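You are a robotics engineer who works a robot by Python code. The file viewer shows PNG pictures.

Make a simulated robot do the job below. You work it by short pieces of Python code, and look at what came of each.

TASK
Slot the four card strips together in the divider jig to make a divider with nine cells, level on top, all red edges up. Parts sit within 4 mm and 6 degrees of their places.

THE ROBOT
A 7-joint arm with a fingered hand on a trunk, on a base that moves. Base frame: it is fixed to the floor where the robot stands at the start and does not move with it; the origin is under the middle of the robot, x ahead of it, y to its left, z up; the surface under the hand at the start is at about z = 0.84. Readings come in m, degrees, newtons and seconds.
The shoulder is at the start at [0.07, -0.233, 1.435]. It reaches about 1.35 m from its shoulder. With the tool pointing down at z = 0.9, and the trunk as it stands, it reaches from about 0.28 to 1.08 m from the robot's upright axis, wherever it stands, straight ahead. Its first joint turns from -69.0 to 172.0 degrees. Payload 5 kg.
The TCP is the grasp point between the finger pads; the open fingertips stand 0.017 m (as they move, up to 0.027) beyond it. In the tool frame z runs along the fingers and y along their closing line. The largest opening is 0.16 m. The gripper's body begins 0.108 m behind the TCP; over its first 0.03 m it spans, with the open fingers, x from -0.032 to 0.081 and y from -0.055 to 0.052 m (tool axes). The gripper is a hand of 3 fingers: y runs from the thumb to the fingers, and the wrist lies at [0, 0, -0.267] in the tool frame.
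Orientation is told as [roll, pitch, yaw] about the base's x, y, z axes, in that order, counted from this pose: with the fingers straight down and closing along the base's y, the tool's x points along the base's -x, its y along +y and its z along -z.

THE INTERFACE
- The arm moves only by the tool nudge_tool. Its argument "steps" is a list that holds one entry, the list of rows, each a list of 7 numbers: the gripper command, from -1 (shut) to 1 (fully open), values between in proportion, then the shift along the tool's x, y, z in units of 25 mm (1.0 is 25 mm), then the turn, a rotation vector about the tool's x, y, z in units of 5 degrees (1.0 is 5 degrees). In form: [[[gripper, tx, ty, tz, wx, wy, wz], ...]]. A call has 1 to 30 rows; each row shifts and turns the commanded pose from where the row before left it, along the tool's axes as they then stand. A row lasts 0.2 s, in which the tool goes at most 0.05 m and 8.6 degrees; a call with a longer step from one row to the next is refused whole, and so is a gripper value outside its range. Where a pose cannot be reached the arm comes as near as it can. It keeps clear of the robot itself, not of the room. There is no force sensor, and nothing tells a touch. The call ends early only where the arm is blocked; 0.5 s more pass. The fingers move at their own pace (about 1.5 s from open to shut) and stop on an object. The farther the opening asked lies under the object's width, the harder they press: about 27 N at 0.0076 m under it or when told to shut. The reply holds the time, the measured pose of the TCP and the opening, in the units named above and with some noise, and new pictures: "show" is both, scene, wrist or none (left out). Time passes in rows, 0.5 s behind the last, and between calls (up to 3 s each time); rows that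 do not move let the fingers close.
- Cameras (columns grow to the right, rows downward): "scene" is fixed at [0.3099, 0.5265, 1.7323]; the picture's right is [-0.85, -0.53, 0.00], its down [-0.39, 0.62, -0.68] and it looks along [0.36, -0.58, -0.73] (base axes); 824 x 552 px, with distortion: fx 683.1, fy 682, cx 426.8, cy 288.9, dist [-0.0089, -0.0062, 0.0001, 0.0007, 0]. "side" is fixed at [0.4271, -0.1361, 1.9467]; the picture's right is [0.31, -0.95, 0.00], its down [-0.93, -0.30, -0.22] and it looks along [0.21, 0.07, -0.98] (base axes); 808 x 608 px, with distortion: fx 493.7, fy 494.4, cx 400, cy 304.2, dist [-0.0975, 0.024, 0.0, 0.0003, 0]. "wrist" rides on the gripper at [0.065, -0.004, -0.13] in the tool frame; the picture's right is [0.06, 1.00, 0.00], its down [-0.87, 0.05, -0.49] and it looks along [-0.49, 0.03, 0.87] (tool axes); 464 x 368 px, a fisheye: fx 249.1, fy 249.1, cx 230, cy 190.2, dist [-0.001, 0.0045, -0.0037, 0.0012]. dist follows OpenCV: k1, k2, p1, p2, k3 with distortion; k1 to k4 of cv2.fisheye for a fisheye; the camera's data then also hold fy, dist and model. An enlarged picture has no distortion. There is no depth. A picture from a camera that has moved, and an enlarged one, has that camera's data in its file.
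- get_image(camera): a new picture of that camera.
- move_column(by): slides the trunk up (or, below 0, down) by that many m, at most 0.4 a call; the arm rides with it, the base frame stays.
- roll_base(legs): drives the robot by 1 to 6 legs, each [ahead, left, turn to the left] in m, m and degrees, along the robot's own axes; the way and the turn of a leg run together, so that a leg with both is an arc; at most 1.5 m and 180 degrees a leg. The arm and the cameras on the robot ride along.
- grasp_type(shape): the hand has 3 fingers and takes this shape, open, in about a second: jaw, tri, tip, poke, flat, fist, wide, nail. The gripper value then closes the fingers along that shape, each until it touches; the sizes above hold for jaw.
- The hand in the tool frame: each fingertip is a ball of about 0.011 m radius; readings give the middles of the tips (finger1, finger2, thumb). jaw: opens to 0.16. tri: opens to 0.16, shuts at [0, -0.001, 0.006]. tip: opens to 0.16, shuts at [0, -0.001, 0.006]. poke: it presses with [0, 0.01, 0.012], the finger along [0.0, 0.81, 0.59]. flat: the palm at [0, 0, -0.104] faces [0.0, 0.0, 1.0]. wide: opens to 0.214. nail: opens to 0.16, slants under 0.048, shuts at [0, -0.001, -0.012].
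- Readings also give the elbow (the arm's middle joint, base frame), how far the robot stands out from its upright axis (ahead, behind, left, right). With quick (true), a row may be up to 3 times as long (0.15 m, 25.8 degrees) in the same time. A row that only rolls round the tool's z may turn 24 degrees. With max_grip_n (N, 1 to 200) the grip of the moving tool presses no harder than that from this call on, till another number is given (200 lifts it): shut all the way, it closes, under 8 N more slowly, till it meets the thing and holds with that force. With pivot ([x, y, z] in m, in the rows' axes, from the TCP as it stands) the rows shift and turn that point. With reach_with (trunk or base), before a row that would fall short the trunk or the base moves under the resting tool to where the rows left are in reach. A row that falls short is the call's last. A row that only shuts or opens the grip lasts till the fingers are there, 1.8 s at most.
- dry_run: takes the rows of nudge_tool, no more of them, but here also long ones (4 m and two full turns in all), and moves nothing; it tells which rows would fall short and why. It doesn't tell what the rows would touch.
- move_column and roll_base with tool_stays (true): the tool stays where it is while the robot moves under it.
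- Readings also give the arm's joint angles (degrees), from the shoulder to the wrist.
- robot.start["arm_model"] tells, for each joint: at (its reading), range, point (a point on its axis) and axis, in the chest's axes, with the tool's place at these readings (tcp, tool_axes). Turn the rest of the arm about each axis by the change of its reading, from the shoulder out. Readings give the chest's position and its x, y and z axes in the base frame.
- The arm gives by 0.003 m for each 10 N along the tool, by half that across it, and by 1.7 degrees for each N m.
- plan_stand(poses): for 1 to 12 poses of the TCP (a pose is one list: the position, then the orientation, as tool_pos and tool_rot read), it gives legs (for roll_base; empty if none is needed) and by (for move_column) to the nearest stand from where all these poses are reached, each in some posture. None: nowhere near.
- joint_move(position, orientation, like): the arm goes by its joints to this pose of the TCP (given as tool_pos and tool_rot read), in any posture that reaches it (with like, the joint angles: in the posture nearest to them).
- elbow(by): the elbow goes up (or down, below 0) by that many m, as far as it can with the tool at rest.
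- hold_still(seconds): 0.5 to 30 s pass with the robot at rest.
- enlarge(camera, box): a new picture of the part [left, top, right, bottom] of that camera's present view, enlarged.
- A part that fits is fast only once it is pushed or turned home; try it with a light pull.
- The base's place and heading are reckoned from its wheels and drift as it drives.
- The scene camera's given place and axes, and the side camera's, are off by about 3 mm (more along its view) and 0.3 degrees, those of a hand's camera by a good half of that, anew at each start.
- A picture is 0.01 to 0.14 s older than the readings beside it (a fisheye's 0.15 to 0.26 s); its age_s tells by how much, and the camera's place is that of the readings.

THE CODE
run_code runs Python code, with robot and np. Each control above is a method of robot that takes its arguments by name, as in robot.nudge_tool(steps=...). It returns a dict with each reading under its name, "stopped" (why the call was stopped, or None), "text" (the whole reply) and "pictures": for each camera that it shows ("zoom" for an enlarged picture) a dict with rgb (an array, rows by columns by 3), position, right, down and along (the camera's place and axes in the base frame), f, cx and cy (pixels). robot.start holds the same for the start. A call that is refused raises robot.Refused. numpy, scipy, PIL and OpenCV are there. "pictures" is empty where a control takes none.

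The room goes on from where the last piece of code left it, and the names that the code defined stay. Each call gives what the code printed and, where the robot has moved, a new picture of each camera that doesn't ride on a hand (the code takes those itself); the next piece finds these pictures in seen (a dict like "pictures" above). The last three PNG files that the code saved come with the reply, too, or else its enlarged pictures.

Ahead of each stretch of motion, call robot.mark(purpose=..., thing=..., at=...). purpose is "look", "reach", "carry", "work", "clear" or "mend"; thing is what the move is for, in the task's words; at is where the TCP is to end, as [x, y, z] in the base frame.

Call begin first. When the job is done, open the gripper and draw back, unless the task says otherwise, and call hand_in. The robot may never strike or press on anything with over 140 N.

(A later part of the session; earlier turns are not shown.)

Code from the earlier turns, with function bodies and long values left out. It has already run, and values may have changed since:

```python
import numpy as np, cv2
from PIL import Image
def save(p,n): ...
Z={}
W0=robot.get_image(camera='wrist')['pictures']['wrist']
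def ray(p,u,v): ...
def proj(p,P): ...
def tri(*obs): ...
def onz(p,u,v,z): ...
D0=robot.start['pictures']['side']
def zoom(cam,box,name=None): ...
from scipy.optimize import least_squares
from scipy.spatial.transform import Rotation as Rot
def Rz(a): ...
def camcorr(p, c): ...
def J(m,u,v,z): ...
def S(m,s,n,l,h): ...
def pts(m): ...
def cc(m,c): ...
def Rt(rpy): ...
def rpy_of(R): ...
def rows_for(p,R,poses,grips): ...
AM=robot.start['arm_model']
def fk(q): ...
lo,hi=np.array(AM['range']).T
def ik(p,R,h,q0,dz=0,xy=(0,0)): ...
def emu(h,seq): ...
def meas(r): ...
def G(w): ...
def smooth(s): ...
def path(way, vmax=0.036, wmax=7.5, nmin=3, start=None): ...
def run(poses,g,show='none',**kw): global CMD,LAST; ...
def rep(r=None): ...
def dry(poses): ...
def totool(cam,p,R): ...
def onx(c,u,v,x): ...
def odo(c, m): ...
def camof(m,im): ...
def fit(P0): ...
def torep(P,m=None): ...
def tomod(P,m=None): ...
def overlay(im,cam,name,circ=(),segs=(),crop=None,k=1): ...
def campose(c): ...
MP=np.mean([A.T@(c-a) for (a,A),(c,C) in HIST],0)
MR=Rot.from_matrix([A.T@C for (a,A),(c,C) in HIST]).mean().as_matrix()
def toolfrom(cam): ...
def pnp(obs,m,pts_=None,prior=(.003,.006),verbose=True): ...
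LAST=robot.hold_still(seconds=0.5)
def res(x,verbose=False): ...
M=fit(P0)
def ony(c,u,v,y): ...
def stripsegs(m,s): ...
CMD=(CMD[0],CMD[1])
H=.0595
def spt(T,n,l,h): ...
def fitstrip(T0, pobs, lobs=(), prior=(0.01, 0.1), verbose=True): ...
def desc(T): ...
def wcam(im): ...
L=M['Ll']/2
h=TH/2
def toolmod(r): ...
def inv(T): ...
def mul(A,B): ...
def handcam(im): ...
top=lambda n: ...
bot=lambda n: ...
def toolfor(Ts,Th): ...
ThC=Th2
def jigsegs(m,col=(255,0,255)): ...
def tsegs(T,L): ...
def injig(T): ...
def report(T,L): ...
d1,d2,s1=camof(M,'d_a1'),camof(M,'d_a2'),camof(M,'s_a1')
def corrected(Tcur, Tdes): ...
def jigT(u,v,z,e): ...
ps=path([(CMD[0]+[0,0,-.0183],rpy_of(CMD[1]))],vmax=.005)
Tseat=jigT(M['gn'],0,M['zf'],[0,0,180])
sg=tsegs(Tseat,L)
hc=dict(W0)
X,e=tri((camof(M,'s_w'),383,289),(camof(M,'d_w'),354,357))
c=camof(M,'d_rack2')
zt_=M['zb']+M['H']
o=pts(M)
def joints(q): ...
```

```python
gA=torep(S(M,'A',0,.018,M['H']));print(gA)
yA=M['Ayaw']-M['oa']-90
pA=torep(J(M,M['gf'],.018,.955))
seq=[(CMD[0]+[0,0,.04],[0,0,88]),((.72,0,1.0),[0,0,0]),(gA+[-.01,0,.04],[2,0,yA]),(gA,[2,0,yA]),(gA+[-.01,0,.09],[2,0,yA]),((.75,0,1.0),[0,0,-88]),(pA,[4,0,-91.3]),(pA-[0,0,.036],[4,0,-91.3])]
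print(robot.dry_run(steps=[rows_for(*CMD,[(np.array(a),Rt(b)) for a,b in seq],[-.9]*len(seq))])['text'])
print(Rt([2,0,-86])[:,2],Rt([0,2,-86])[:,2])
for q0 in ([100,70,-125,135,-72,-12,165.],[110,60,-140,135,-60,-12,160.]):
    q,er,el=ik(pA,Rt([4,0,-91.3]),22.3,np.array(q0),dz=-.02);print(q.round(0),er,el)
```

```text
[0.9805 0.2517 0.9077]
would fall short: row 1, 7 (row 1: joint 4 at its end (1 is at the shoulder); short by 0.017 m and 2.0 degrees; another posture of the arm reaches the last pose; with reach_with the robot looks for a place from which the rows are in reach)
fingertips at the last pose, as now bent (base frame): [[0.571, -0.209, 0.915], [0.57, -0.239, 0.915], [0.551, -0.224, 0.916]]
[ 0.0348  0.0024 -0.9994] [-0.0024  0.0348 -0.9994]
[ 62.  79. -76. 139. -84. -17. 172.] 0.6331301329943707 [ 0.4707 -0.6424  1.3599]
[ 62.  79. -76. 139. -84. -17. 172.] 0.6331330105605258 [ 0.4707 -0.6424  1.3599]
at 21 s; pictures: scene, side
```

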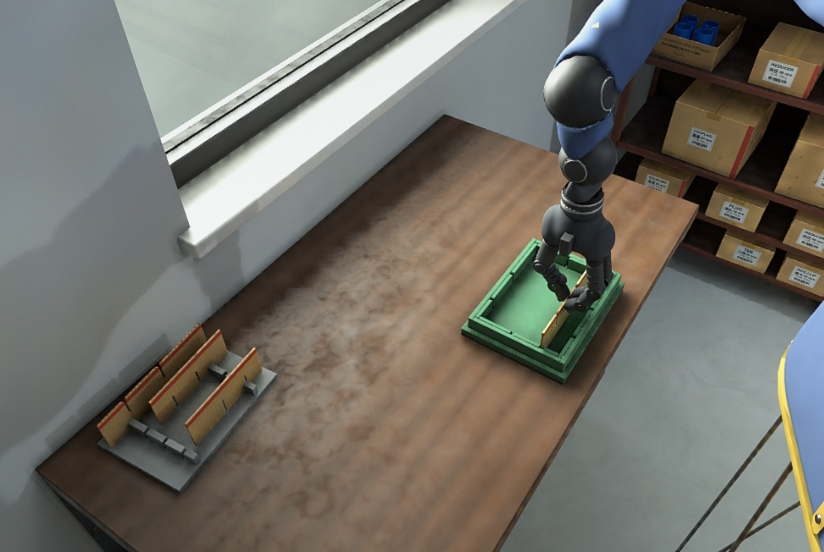

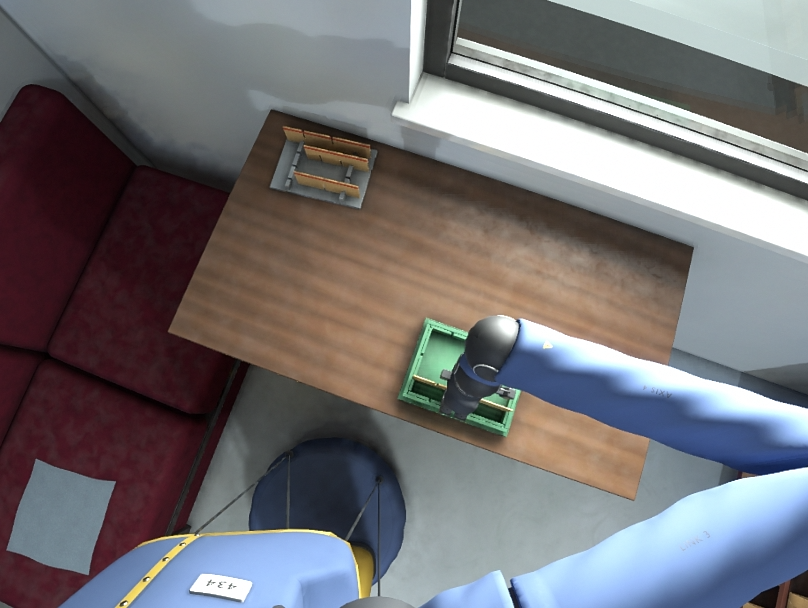

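```python
def ikm(p,R,dz,q0,marg=5):
    c=np.array([.007,-.004,1.434+dz]);pc=Rz(-22.3)@(np.array(p)-c);Rc=Rz(-22.3)@R
    def f(q):
        a,B,_=fk(q);return np.r_[(a-pc)*1000,np.degrees(Rot.from_matrix(Rc.T@B).as_rotvec())*5,(q-q0)*.002,np.maximum(0,q-hi+marg)*.2,np.maximum(0,lo+marg-q)*.2]
    s=least_squares(f,np.clip(q0,lo+.1,hi-.1),bounds=(lo,hi));return s.x.round(0),round(np.linalg.norm(s.fun[:6]),2),(Rz(22.3)@fk(s.x)[2]+c).round(2)
for dz in (0,.05,.1):
    print(dz,'place -91',ikm(pA,Rt([4,0,-91.3]),dz,np.array([80,70,-100,135,-72,-12,165.])))
    print(dz,'pick -86 ',ikm(gA,Rt([2,0,yA]),dz,np.array([92,14,-120,52,-65,20,150.])))
gE=torep(S(M,'A',0,.083,M['H']));pE=torep(J(M,M['gf'],.083,.947))
for dz in (-.03,0,.03):
    print(dz,'pick end',ikm(gE-[0,0,.005],Rt([-2,0,yA+180]),dz,np.array([92,14,-120,52,-65,20,-30.])))
    print(dz,'place end',ikm(pE,Rt([2,0,88.7]),dz,np.array([105,70,-125,135,-72,-12,0.])))
```

```text
0 place -91 (array([ 68.,  79., -86., 139., -80., -20., 172.]), np.float64(0.88), array([ 0.49, -0.64,  1.39]))
0 pick -86  (array([  90.,   11., -121.,   50.,  -64.,   18.,  152.]), np.float64(0.0), array([ 0.7 , -0.05,  1.42]))
0.05 place -91 (array([ 50.,  77., -73., 135., -79., -26., 168.]), np.float64(0.02), array([ 0.48, -0.64,  1.39]))
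0.05 pick -86  (array([  86.,    9., -122.,   46.,  -62.,   18.,  151.]), np.float64(0.0), array([ 0.69, -0.04,  1.43]))
0.1 place -91 (array([  72.,   75., -106.,  132.,  -66.,  -29.,  165.]), np.float64(0.0), array([ 0.51, -0.62,  1.47]))
0.1 pick -86  (array([  83.,    7., -123.,   41.,  -60.,   18.,  150.]), np.float64(0.0), array([ 0.68, -0.02,  1.45]))
-0.03 pick end (array([  90.,    4., -122.,   42.,  -66.,   22.,  -29.]), np.float64(0.0), array([0.67, 0.02, 1.39]))
-0.03 place end (array([ 104.,   67., -124.,  137.,  -71.,   -9.,    0.]), np.float64(0.0), array([ 0.57, -0.56,  1.45]))
0 pick end (array([  88.,    3., -123.,   39.,  -65.,   22.,  -29.]), np.float64(0.0), array([0.67, 0.03, 1.4 ]))
0 place end (array([ 101.,   66., -125.,  135.,  -68.,  -12.,   -1.]), np.float64(0.0), array([ 0.58, -0.55,  1.47]))
0.03 pick end (array([  86.,    2., -124.,   36.,  -63.,   23.,  -30.]), np.float64(0.0), array([0.66, 0.04, 1.41]))
0.03 place end (array([  98.,   65., -126.,  133.,  -66.,  -15.,   -3.]), np.float64(0.0), array([ 0.59, -0.55,  1.48]))
at 21 s; pictures: none, as the robot has not moved
```

```python
robot.mark(purpose='clear',thing='first long card strip',at=[0.509,-0.231,0.96])
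r=run([CMD]*2,G(.014))
LAST=robot.move_column(by=0.04);CMD=(CMD[0]+[0,0,.04],CMD[1]);rep()
```

```text
t 22.9 pos [0.5089, -0.2308, 0.92] rot [3.4, 0.3, 88.8] w 0.0129 | cmd [ 0.5089 -0.2312  0.9186] [ 3.47  0.01 88.83]
 tips [[0.0154, 0.0173, 0.0064], [-0.0153, 0.0171, 0.0059], [0.0002, -0.0187, 0.0041]] q [108.2, 75.6, -133.7, 141.8, -70.4, -14.2, -4.8] chest [0.0061, -0.0067, 1.404]
t 23.9 pos [0.5087, -0.231, 0.9599] rot [3.4, 0.3, 88.8] w 0.0126 | cmd [ 0.5089 -0.2312  0.9586] [ 3.47  0.01 88.83]
 tips [[0.0156, 0.0172, 0.0059], [-0.0153, 0.0171, 0.0059], [0.0002, -0.0187, 0.0041]] q [105.6, 76.3, -130.2, 141.9, -71.8, -14.0, -4.8] chest [0.0061, -0.0068, 1.4417]
at 24 s; pictures: scene, side
```

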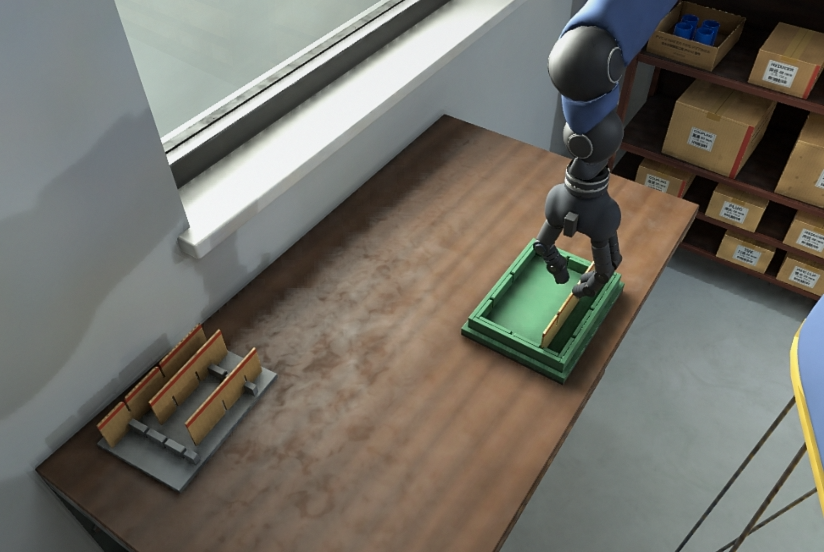

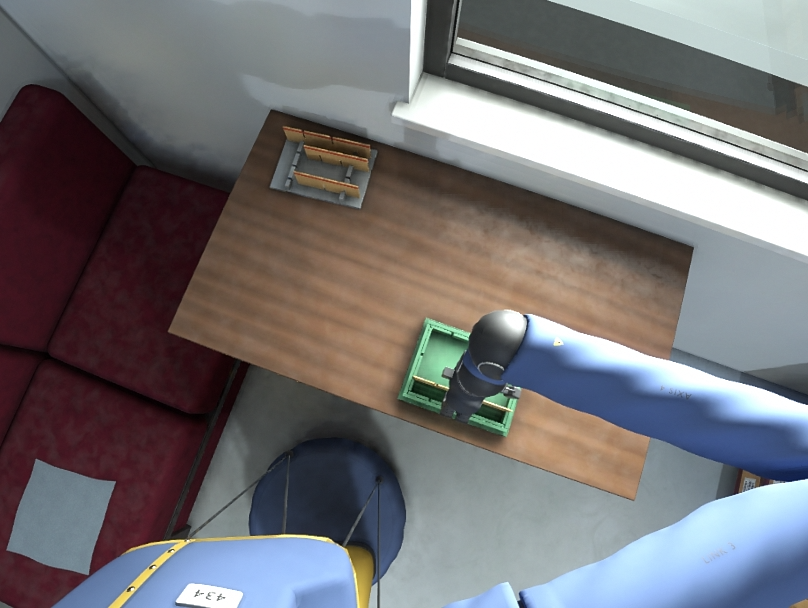

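```python
gE=torep(S(M,'A',0,.084,M['H']));yE=M['Ayaw']-M['oa']+90
robot.mark(purpose='reach',thing='second long card strip',at=[float(gE[0]),float(gE[1]),0.902])
hvA=gE+[-.003,0,.032]
ps=path([(CMD[0]+[.05,.05,.012],[2.5,0,89]),([.86,.22,.985],[-1.5,0,yE]),(hvA+[-.018,-.010,.008],[-2,0,yE]),(hvA,[-2,0,yE])],vmax=.038)
print(len(ps),hvA,yE);print(dry(ps))
if 'every row' in dry(ps):
    r=run(ps+[ps[-1]]*2,G(.008),show='wrist');save(r['pictures']['wrist'],'w5.png')
    zoom('wrist',[150,20,330,200],'v_e1');zoom('scene',[45,270,215,440],'s_e1')
```

```text
21 [0.9729 0.3175 0.9397] 93.99655998793017
every row is in reach
fingertips at the last pose, as now bent (base frame): [[0.957, 0.302, 0.934], [0.956, 0.332, 0.934], [0.992, 0.319, 0.936]]
t 28.6 pos [0.9747, 0.3191, 0.9412] rot [-1.9, 0.5, 93.7] w 0.0078 | cmd [0.9729 0.3175 0.9397] [-2.  0. 94.]
 tips [[0.0149, 0.0142, 0.0076], [-0.0148, 0.0138, 0.0073], [0.0001, -0.0164, 0.0047]] q [91.2, 4.7, -122.3, 45.1, -66.1, 20.8, -26.3] chest [0.01, -0.0004, 1.4482]
at 29 s; pictures: scene, side, w5.png, v_e1.png, s_e1.png
```

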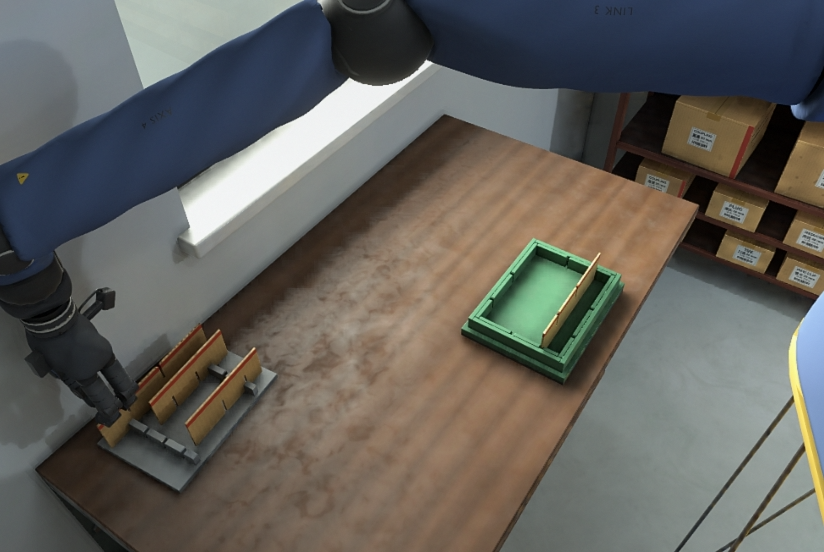

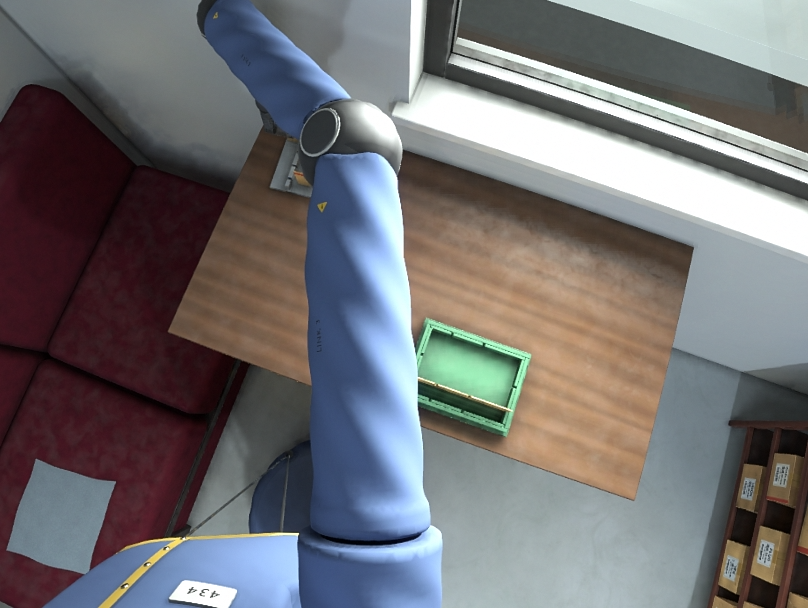

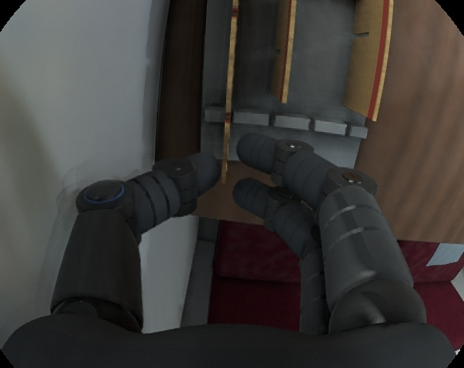

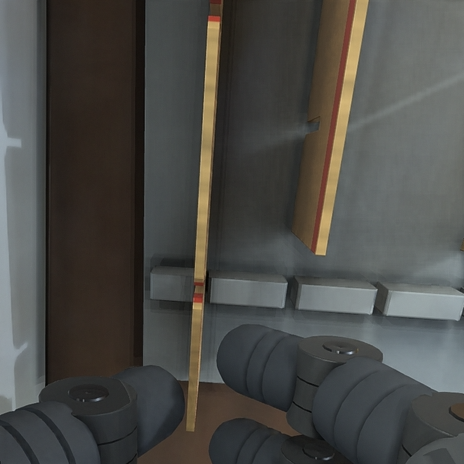

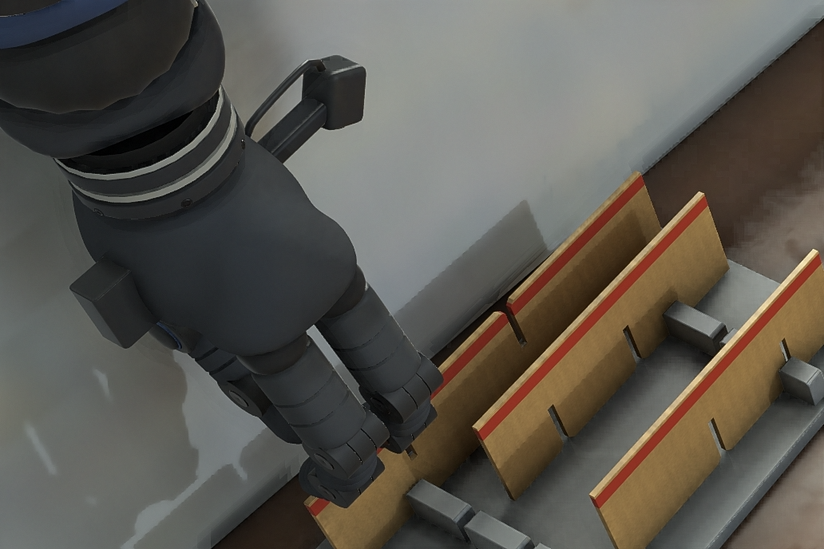

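```python
def stripT(s): return (S(M,s,0,0,0),Rz(M[s+'yaw'])@Rot.from_euler('y',M[s+'lean'],degrees=True).as_matrix())
Tt=toolmod(LAST);Tp=mul(inv(Tt),stripT('A'));Hh=M['H']
print('pred',[spt(Tp,0,l,Hh) for l in (L,.084,-L)])
c=handcam('v_e1')
print(proj(c,[spt(Tp,0,l,Hh) for l in (L,M['gl'],M['gr'])]),proj(c,mul(inv(Tt),(o['B+'],np.eye(3)))[0]))
im=Z['v_e1']['rgb']
Image.fromarray(cv2.resize(np.clip(im[230:450,140:360].astype(float)*1.6,0,255).astype(np.uint8),None,fx=4,fy=4,interpolation=cv2.INTER_CUBIC)).save('c1.png')
zoom('wrist',[190,0,310,70],'v_e2')
print(proj(handcam('v_e2'),[spt(Tp,0,l,Hh) for l in (M['gr'],)]))
```

```text
pred [array([-0.0223,  0.0001,  0.0333]), array([0.0014, 0.    , 0.0335]), array([ 0.193 , -0.0009,  0.0352])]
[[199.4887 429.2709]
 [208.0911 290.8158]
 [226.1188   0.6613]] [[330.4272 252.2015]]
[[184.2371 151.8651]]
at 29 s; pictures: c1.png, v_e2.png
```

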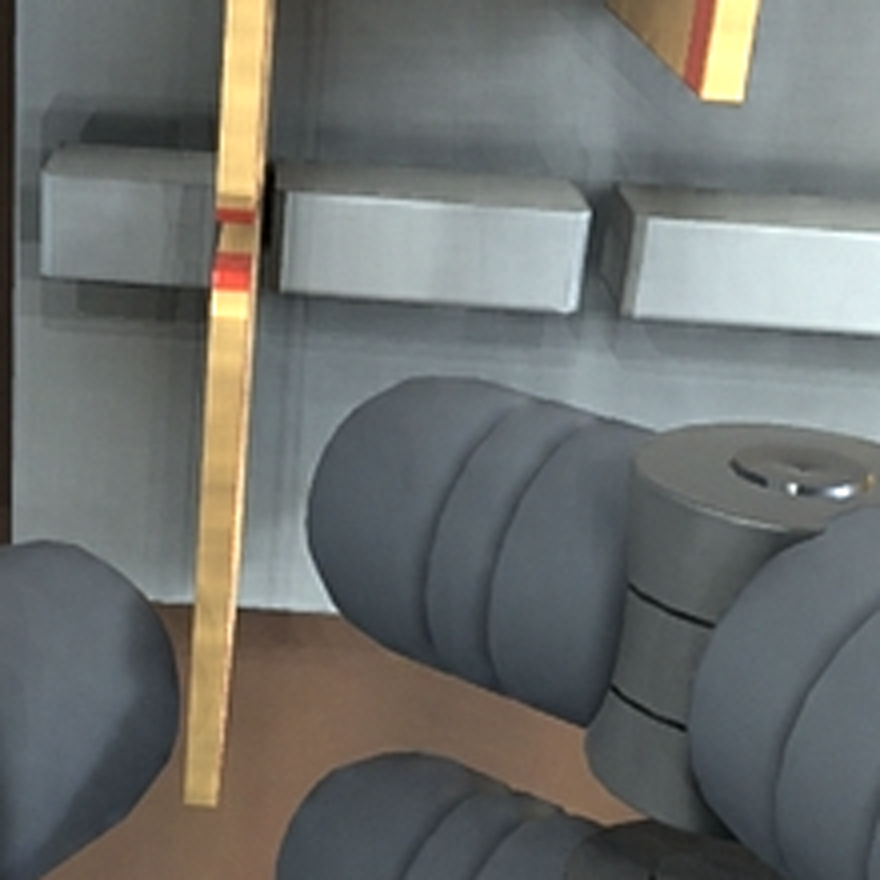

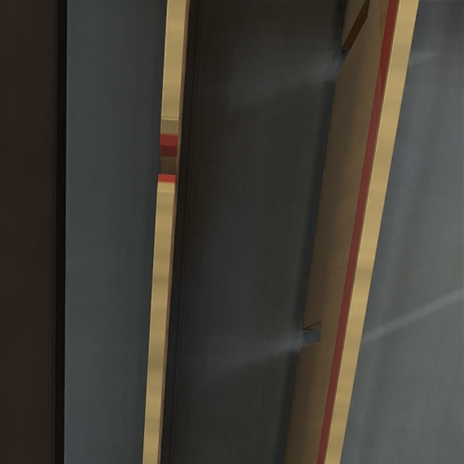

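```python
c2=handcam('v_e2')
Bloc=inv(stripT('A'));Bp=Bloc[0]+Bloc[1]@o['B+']
Ta=fitstrip(Tp,[(c,(0,L,Hh),190.2,431,1),(c,(0,M['gl'],Hh),198.5,294,1.5),(c2,(0,M['gr'],Hh),168.5,154,2),(c,tuple(Bp),320.5,255,1.5)],[(c2,(0,0,Hh),(0,.03,Hh),151.5,455,1),(c2,(0,0,Hh),(0,.03,Hh),176.5,10,1)],prior=(.003,.008))
print([spt(Ta,0,l,Hh) for l in (L,.084,-L)],Ta[1][:,2])
gp=spt(Ta,0,.084,Hh)
# finger centres 9 mm under the top; the strip 1.2 mm toward the thumb of the TCP
dz=gp[2]+.003
print('down',dz)
```

```text
res [ 0.4  0.3  0.  -0.7 -0.1  0.2  0.3 -0.1 -0.4  0.1] 
sd [0.0004 0.0005 0.0008 0.0074 0.0079 0.0025]
[array([-0.0229, -0.0031,  0.0327]), array([ 0.0007, -0.0031,  0.0329]), array([ 0.1923, -0.0032,  0.0342])] [ 0.0071 -0.0578 -0.9983]
down 0.035856330791244444
at 29 s; pictures: none, as the robot has not moved
```

```python
p,R=CMD;e=rpy_of(R)
ps=path([(p+R@[0,-.0018,.013],e),(p+R@[0.0005,-.0018,.0355],e)],vmax=.008)
r=run(ps+[ps[-1]]*4,[G(.008)]*(len(ps)+1)+[-1]*3,show='wrist');save(r['pictures']['wrist'],'w6.png')
zoom('wrist',[160,80,320,240],'v_e3');zoom('scene',[45,300,215,470],'s_e2')
```

```text
t 31.2 pos [0.9767, 0.3172, 0.9036] rot [-2.0, 0.3, 93.7] w 0.0006 | cmd [0.976  0.3172 0.9043] [-2.  0. 94.]
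 tips [[0.0154, 0.0089, 0.0065], [-0.0147, 0.0088, 0.0062], [0.0, -0.0096, 0.003]] q [88.5, 3.5, -123.1, 41.6, -64.6, 20.8, -27.4] chest [0.0099, -0.0005, 1.4481]
at 31 s; pictures: scene, side, w6.png, v_e3.png, s_e2.png
```

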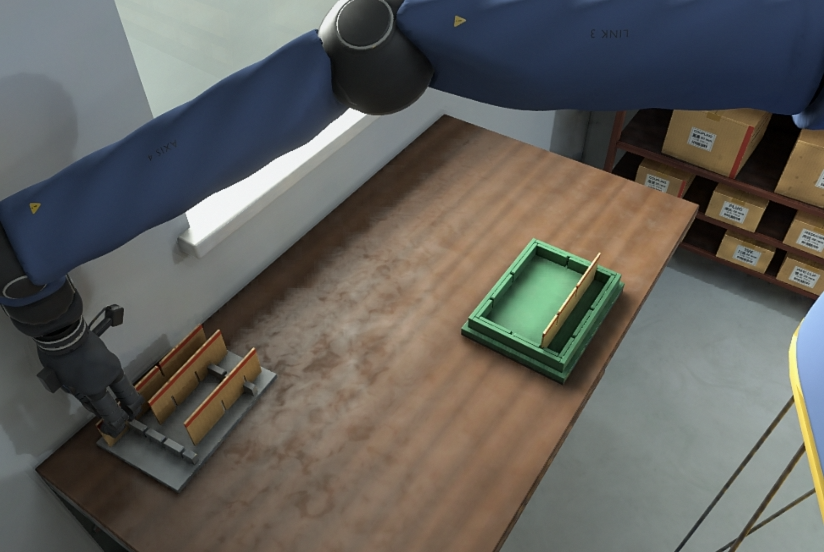

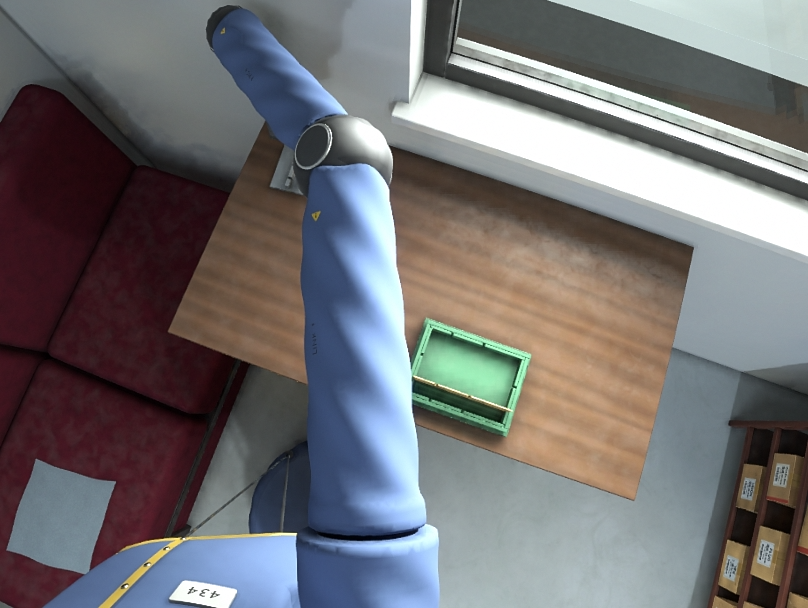

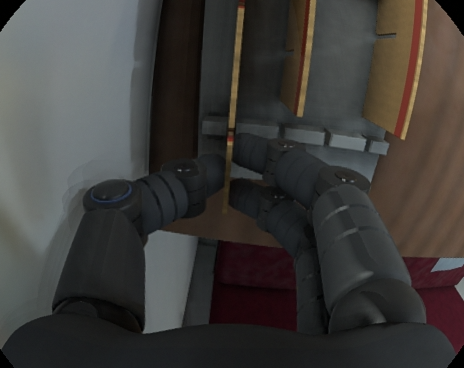

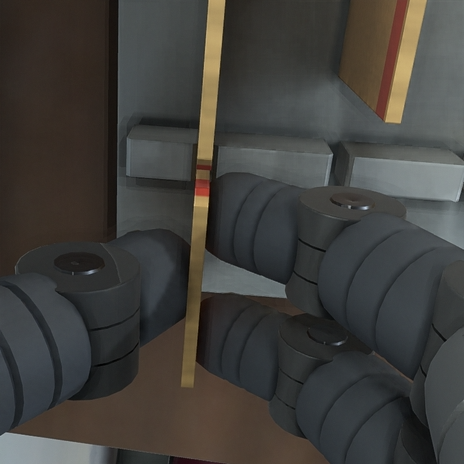

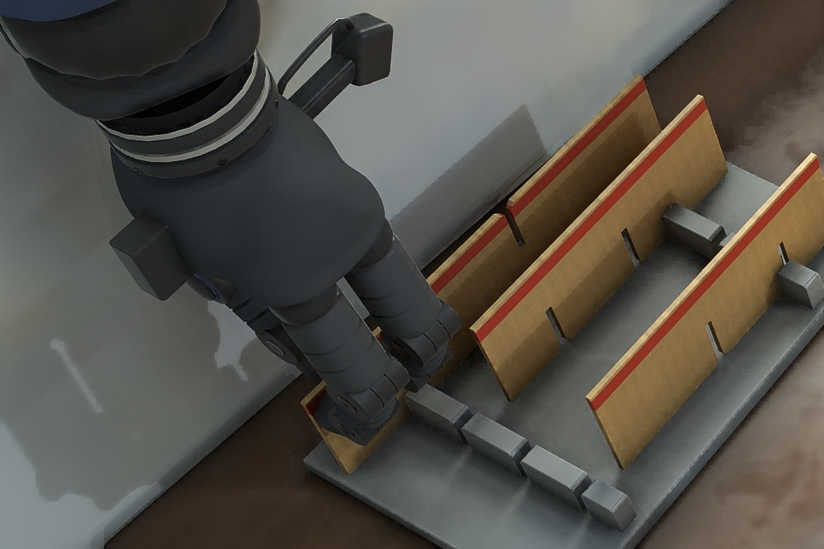

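```python
robot.mark(purpose='carry',thing='second long card strip',at=[0.563,-0.16,0.914])
a=CMD[0];e=rpy_of(CMD[1])
ps=path([(a+[0,0,.032],e),(a+[-.007,0,.088],e)],vmax=.014)
r=run(ps+[ps[-1]],-1,show='wrist');save(r['pictures']['wrist'],'w7.png')
zoom('wrist',[200,0,280,90],'v_e4');zoom('scene',[45,265,225,445],'s_e3')
```

```text
t 33.4 pos [0.9694, 0.3189, 0.9933] rot [-2.0, 0.3, 93.7] w 0.0006 | cmd [0.969  0.3172 0.9923] [-2.  0. 94.]
 tips [[0.0154, 0.0089, 0.0065], [-0.0147, 0.0088, 0.0062], [0.0, -0.0096, 0.003]] q [96.3, 6.1, -122.8, 50.3, -67.4, 22.6, -23.9] chest [0.009, -0.0005, 1.4371]
at 33 s; pictures: scene, side, w7.png, v_e4.png, s_e3.png
```

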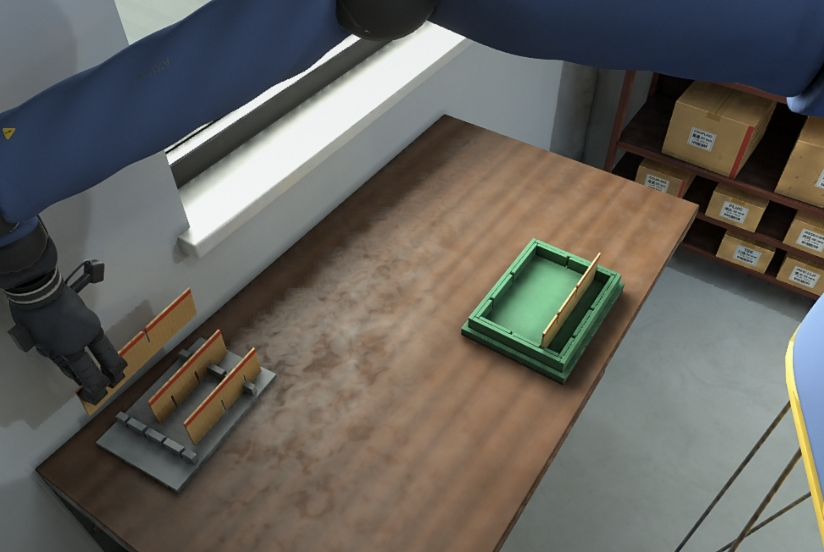

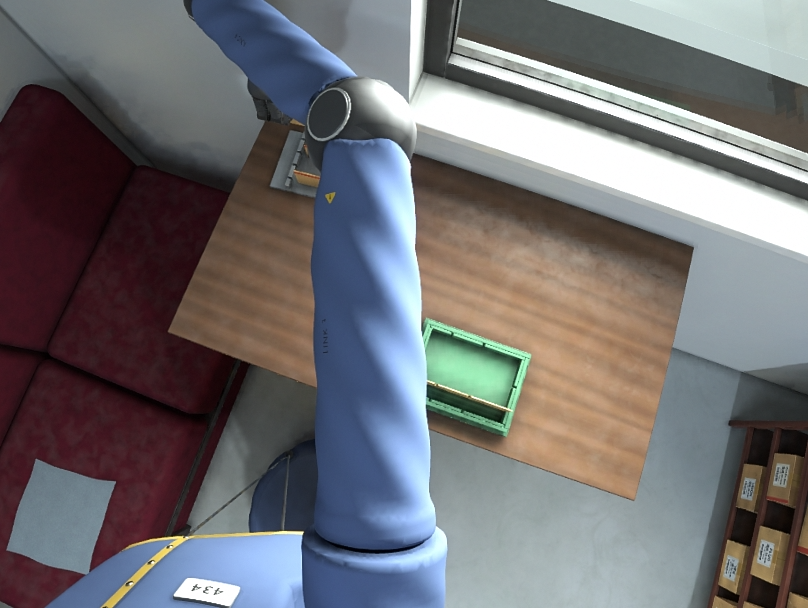

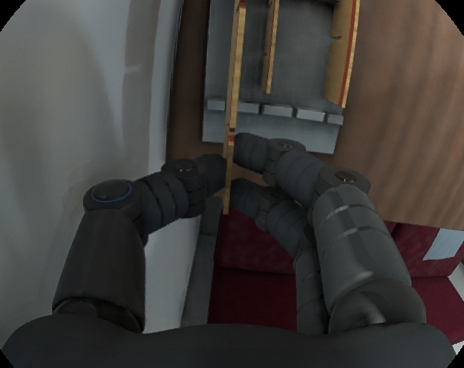

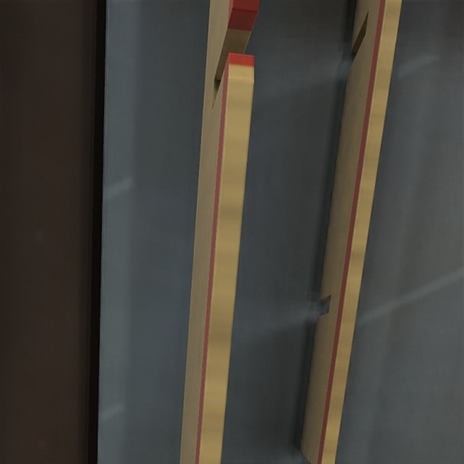

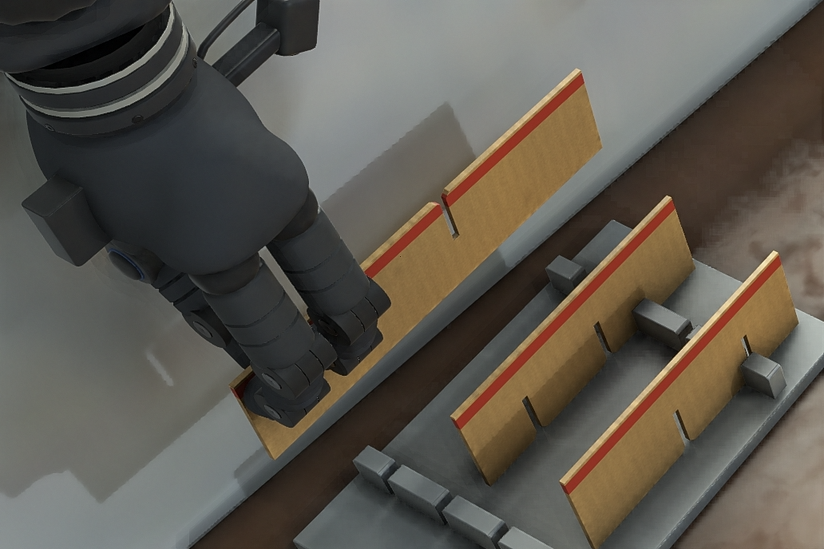

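```python
zoom('wrist',[195,110,265,225],'v_e5')
def fitheld(Th0,wp,wl,fp,fl=(),prior=(.003,.05),tprior=(.002,.004)):
    # the strip in the hand from wrist (wp, wl) and fixed (fp, fl) pictures; the tool's pose gets a correction of its own
    Tt=toolmod(LAST)
    def mk(x): return (Th0[0]+x[:3],Th0[1]@Rot.from_rotvec(x[3:6]).as_matrix()),(Tt[0]+x[6:9],Tt[1]@Rot.from_rotvec(x[9:]).as_matrix())
    def rr(T,pobs,lobs):
        r=[]
        for ob in pobs:
            c,P,u,v=ob[:4];w=ob[4] if len(ob)>4 else 1.5;r+=list((proj(c,spt(T,*P))[0]-[u,v])/w)
        for ob in lobs:
            c,P,Q,u,v=ob[:5];w=ob[5] if len(ob)>5 else 1.5
            a,b=proj(c,[spt(T,*P),spt(T,*Q)]);d=(b-a)/np.linalg.norm(b-a);r.append((d[0]*(v-a[1])-d[1]*(u-a[0]))/w)
        return r
    def f(x):
        A,B=mk(x);return np.r_[rr(A,wp,wl),rr(mul(B,A),fp,fl),x[:3]/prior[0],x[3:6]/prior[1],x[6:9]/tprior[0],x[9:]/tprior[1]]
    s=least_squares(f,np.zeros(12),x_scale=.001,loss='soft_l1');print('res',s.fun[:-12].round(1),'tool corr',s.x[6:])
    A,B=mk(s.x);return A,mul(B,A)
c4,c3,cs=handcam('v_e4'),handcam('v_e3'),camof(M,'s_e3')
Th0=(Ta[0]-[0.0005,-.0018,.0355],Ta[1])
ThA,TA=fitheld(Th0,[(c3,(0,L,H),187,387,2),(c4,(0,M['gr']+.005,H),241,66,4)],[(c4,*top(h),228,80),(c4,*top(-h),252,80),(c4,*top(h),200,455),(c4,*top(-h),222,455),(c4,*bot(h),208,20),(c4,*bot(h),180,455)],
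  [(cs,(0,-L,H),578,70),(cs,(-h,-L,0),602,147,2),(cs,(0,L,H),233,385),(cs,(-h,L,0),276,460,2)])
print(ThA[0],ThA[1]);print([spt(ThA,0,l,z) for l in (L,-L) for z in (H,0)])
hv,he=toolfor(jigT(M['gf'],0,M['zt']+.012,[0,0,0]),ThA);print(hv,he)
```

```text
res [ 1.9 -0.2  0.   0.1 -0.5  0.7 -0.2 -0.4 -0.1  0.3  0.6 -0.4  0.2  0.2
 -0.6  0.3 -0.3 -0.2] tool corr [-0.0007 -0.0012 -0.0016 -0.      0.     -0.0023]
[ 0.0835 -0.0025  0.0562] [[ 0.0099 -0.9998  0.0171]
 [-0.9989 -0.0091  0.0461]
 [-0.0459 -0.0176 -0.9988]]
[array([-0.0231, -0.0007, -0.0051]), array([-0.0241, -0.0035,  0.0543]), array([ 0.1921,  0.0012, -0.0014]), array([ 0.1911, -0.0015,  0.0581])]
[ 0.5619 -0.1585  0.9503] [ 2.6418  0.9809 89.2534]
at 33 s; pictures: v_e5.png
```

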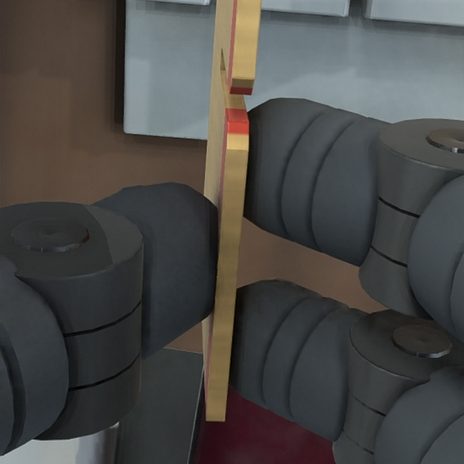

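```python
c5=handcam('v_e5')
ThA,TA=fitheld(ThA,[(c5,(0,L,H),215.5,421,1.5),(c4,(0,M['gr']+.005,H),241,66,4)],[(c4,*top(h),228,80),(c4,*top(-h),252,80),(c4,*top(h),200,455),(c4,*top(-h),222,455),(c4,*bot(h),208,20),(c4,*bot(h),180,455),(c5,*top(0),246.5,10)],
  [(cs,(0,-L,H),578,70),(cs,(-h,-L,0),602,147,2),(cs,(0,L,H),233,385),(cs,(-h,L,0),276,460,2)])
print([spt(ThA,0,l,z) for l in (L,-L) for z in (H,0)])
hv,he=toolfor(jigT(M['gf'],0,M['zt']+.012,[0,0,0]),ThA);print(hv,he)
ps=path([([.90,.275,1.0],[-1,0,93.5]),(hv+[.035,.04,.024],he+[-.3,0,.3]),(hv,he)],vmax=.034)
d=dry(ps);print(len(ps),d)
if 'every row' in d:
    r=run(ps+[ps[-1]]*3,-1,show='wrist');save(r['pictures']['wrist'],'w8.png')
    zoom('scene',[470,280,590,360],'s_b1');zoom('side',[485,365,541,407],'d_b2')
```

```text
res [ 0.3 -0.1  0.   0.1 -0.7  0.6 -0.6 -0.8  0.   0.   1.5  0.6 -0.4  0.3
  0.2 -0.8  0.3 -0.4 -0.2] tool corr [-0.0008 -0.0013 -0.0019 -0.      0.0001 -0.0029]
[array([-0.0232, -0.0009, -0.0054]), array([-0.0242, -0.0037,  0.054 ]), array([ 0.1921,  0.0014, -0.0018]), array([ 0.1911, -0.0014,  0.0577])]
[ 0.5618 -0.1586  0.95  ] [ 2.6273  0.9469 89.3367]
20 every row is in reach
fingertips at the last pose, as now bent (base frame): [[0.552, -0.173, 0.946], [0.552, -0.143, 0.945], [0.571, -0.158, 0.947]]
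t 38.1 pos [0.5598, -0.1578, 0.9505] rot [2.4, 1.0, 89.2] w 0.0005 | cmd [ 0.5618 -0.1586  0.95  ] [ 2.63  0.95 89.34]
 tips [[0.0154, 0.0089, 0.0065], [-0.0147, 0.0088, 0.0062], [0.0, -0.0096, 0.003]] q [101.7, 64.1, -126.3, 136.1, -69.1, -12.3, 1.0] chest [0.007, -0.0052, 1.4425]
at 38 s; pictures: scene, side, w8.png, s_b1.png, d_b2.png
```

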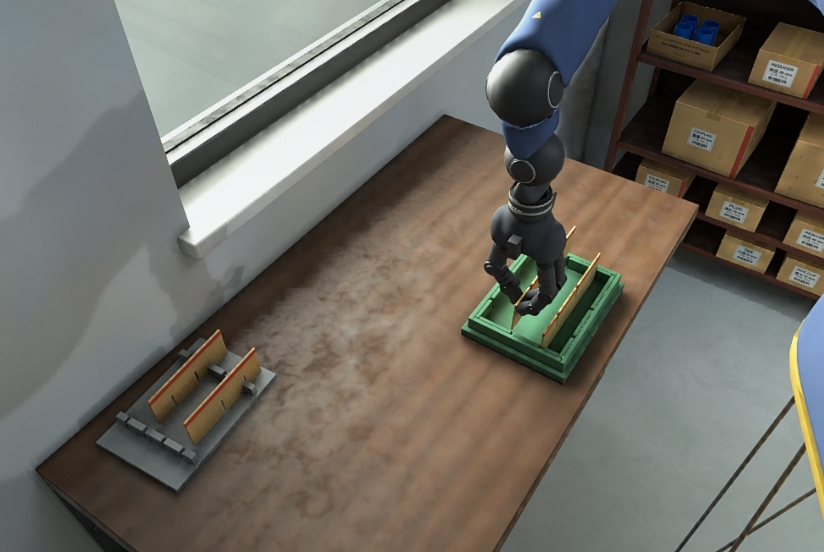

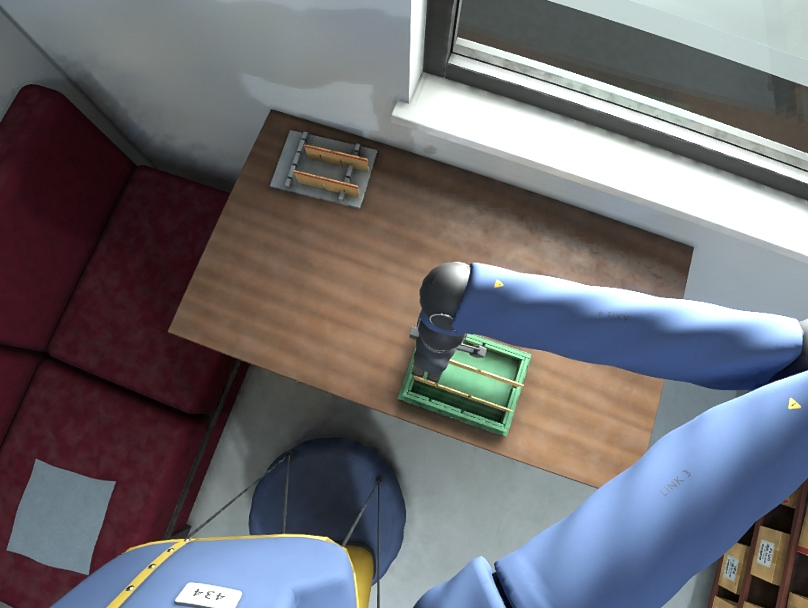

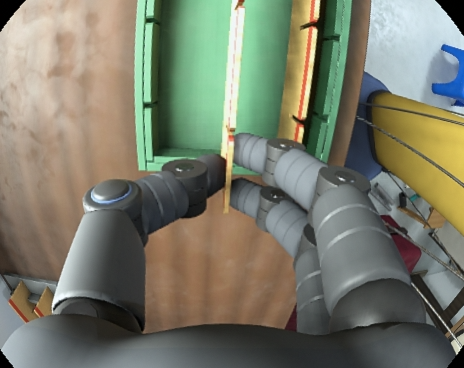

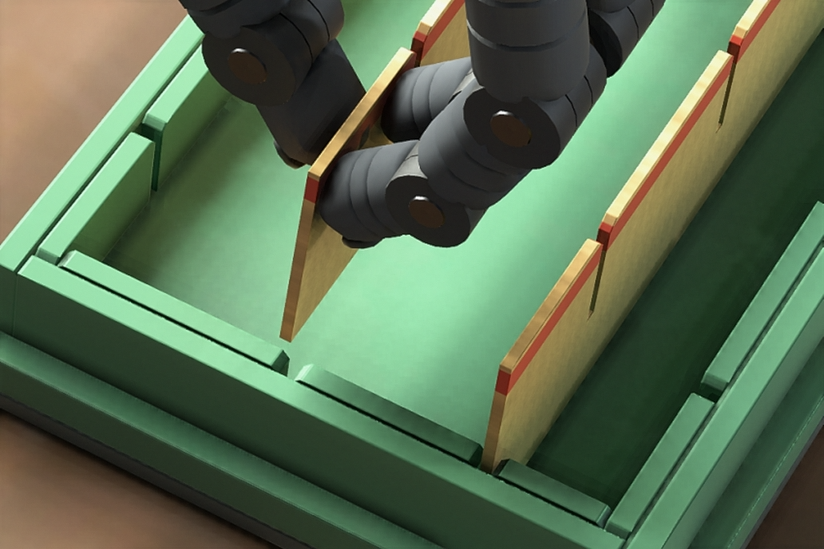

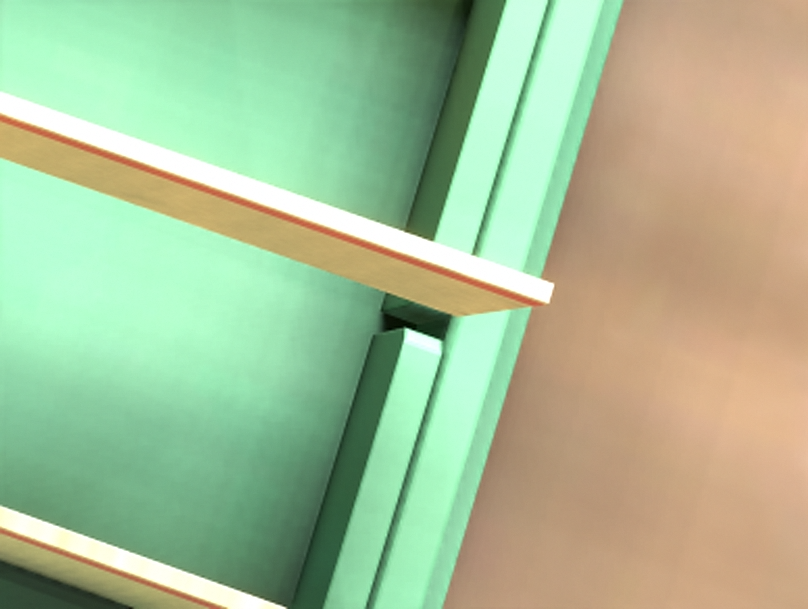

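```python
zoom('scene',[545,215,615,275],'s_b2');zoom('side',[440,350,496,392],'d_b1')
Tk=mul(toolmod(LAST),ThA);report(Tk,L)
```

```text
jig frame (array([0.0083, 0.0007, 0.8961]), array([-0.05, -0.23, -0.13]))
 end 1 bottom [  8.5008 108.3582 895.9686] top [  8.2643 108.4113 955.4682]
 end -1 bottom [   8.0013 -106.9357  896.1586] top [   7.7648 -106.8826  955.6581]
 grooves u -41.79257437351711 10.201944263009404 v 57.61227155624616 -14.10249773553671 inner half 78.3292564680233 108.14372194880953 zt 883.5047054007721 zf 859.7539876578484
at 38 s; pictures: s_b2.png, d_b1.png
```

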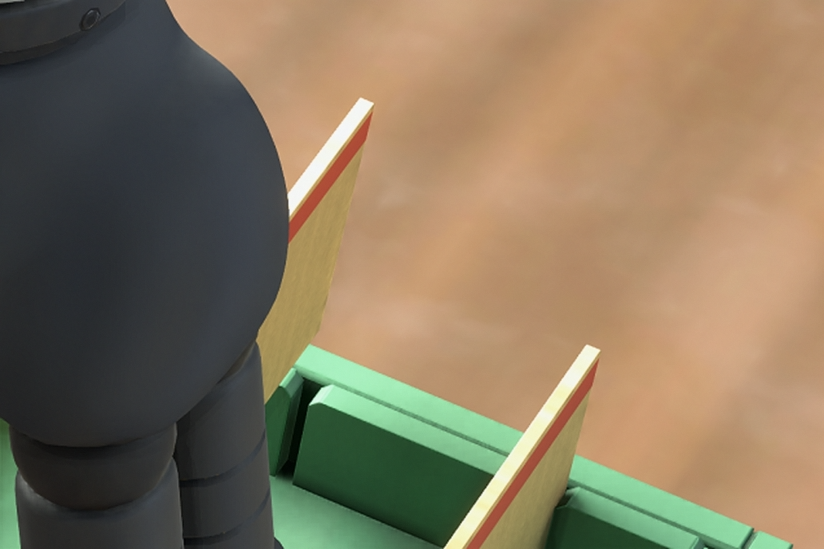

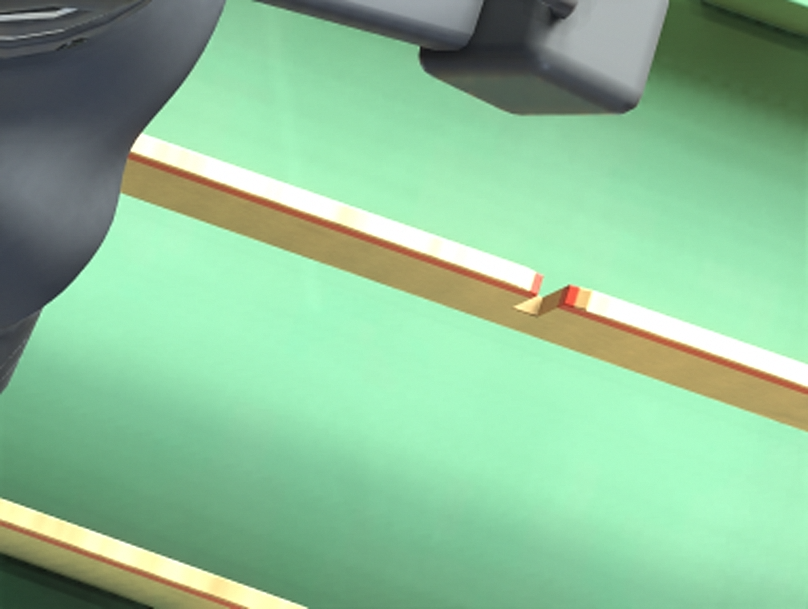

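```python
s1,s2,d1,d2=[camof(M,k) for k in('s_b1','s_b2','d_b1','d_b2')]
Tf=fitstrip(Tk,[(s1,(h,L,H),308,171),(s1,(-h,L,H),319,177),(s1,(h,L,0),280,337),(s1,(-h,L,0),291,342),(s2,(h,-L,H),361,97),(s2,(-h,-L,H),375,103),(s2,(-h,-L,0),318,333,4),
 (d2,(h,-L,H),554,284),(d2,(-h,-L,H),549,304),(d2,(-h,-L,0),460,317,3)],[(d1,*top(h),141,133),(d1,*bot(-h),122,191),(d1,*bot(-h),800,428),(d1,*top(h),800,362),(d2,*bot(-h),5,158)],prior=(.005,.01))
report(Tf,L)
sg=jigsegs(M)+tsegs(Tf,L)
overlay(Z['d_b2']['rgb'],d2,'ov2.png',[],sg,crop=(300,200,600,450),k=3)
overlay(Z['s_b1']['rgb'],s1,'ov3.png',[],sg,crop=(180,130,420,420),k=3)
```

```text
res [-0.   0.1  0.6 -0.1 -0.8 -0.3 -0.6  0.2  0.1  0.2  0.6  0.3  0.6 -1.1
  0.7 -0.4 -0.1 -0.1 -0.6 -0.4 -0.2  0.9  0.3 -0.3  0.2] 
sd [0.0001 0.0002 0.0003 0.002  0.0027 0.0011]
jig frame (array([0.0114, 0.0016, 0.8973]), array([-0.62, -1.8 ,  0.18]))
 end 1 bottom [ 11.0596 109.2093 896.1189] top [  9.1922 109.8498 955.5861]
 end -1 bottom [  11.6654 -106.0717  898.4564] top [   9.798  -105.4312  957.9236]
 grooves u -41.79257437351711 10.201944263009404 v 57.61227155624616 -14.10249773553671 inner half 78.3292564680233 108.14372194880953 zt 883.5047054007721 zf 859.7539876578484
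at 38 s; pictures: ov2.png, ov3.png
```

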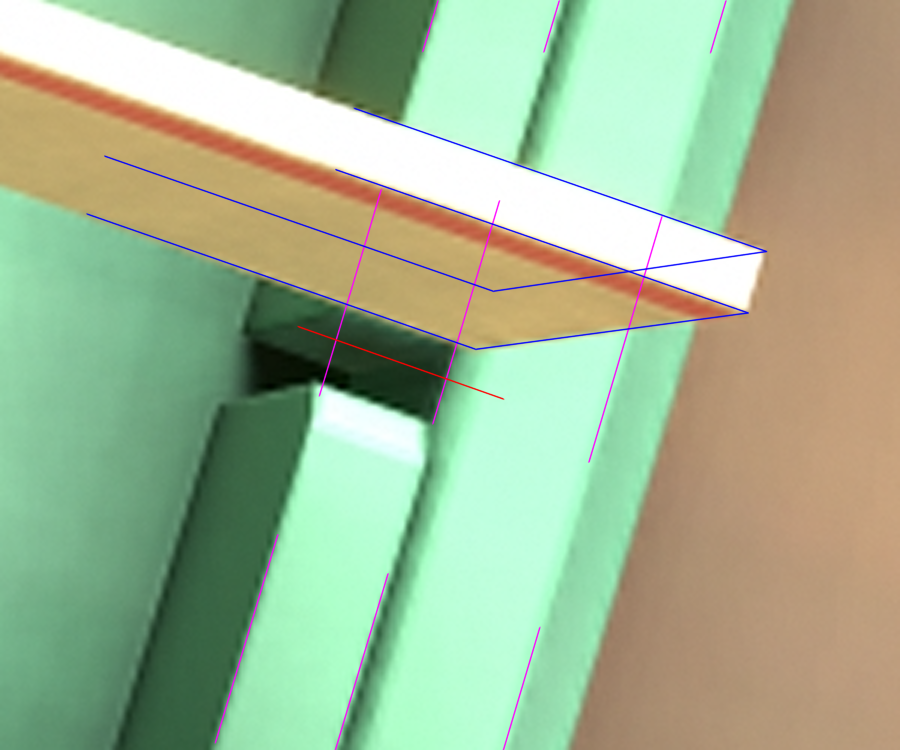

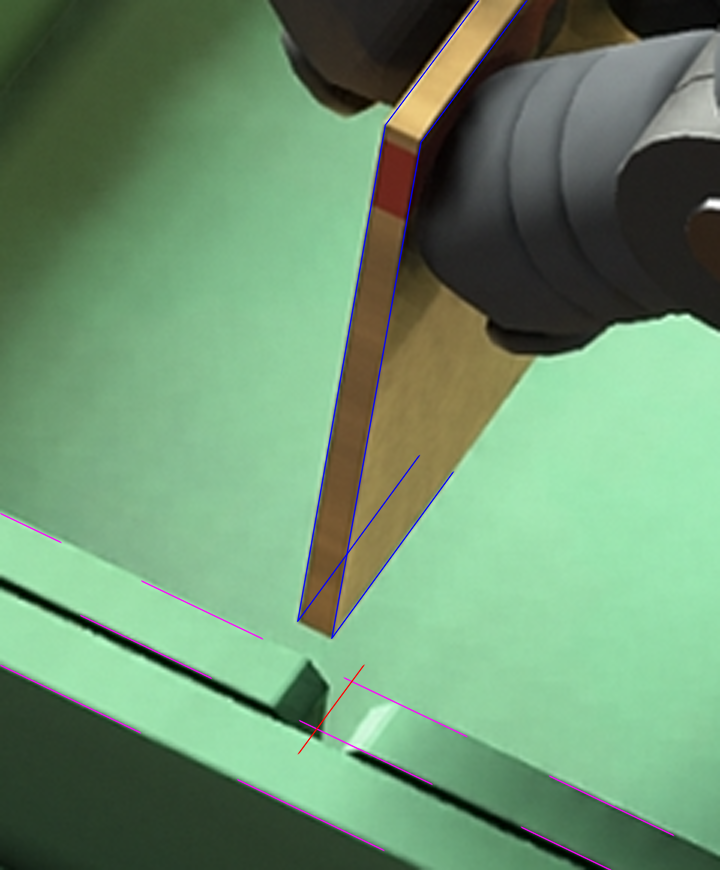

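```python
q,e=corrected(Tf,jigT(M['gf']-.0002,0,M['zt']+.004,[0,0,0]));print(q-CMD[0],e-rpy_of(CMD[1]))
ps=path([(q,e)],vmax=.004)
r=run(ps+[ps[-1]]*2,-1)
zoom('scene',[470,280,590,360],'s_b1');zoom('side',[485,365,541,407],'d_b2');zoom('scene',[545,215,615,275],'s_b2')
```

```text
[ 0.0005 -0.0022 -0.0089] [ 1.7914 -0.6376 -0.1514]
t 39.3 pos [0.5614, -0.1601, 0.9417] rot [4.3, 0.6, 89.1] w 0.0005 | cmd [ 0.5623 -0.1608  0.9412] [ 4.42  0.31 89.19]
 tips [[0.0154, 0.0089, 0.0065], [-0.0147, 0.0088, 0.0062], [0.0, -0.0096, 0.003]] q [100.9, 64.3, -127.0, 134.2, -67.5, -11.0, -1.3] chest [0.007, -0.0042, 1.4468]
at 39 s; pictures: scene, side, s_b1.png, d_b2.png, s_b2.png
```

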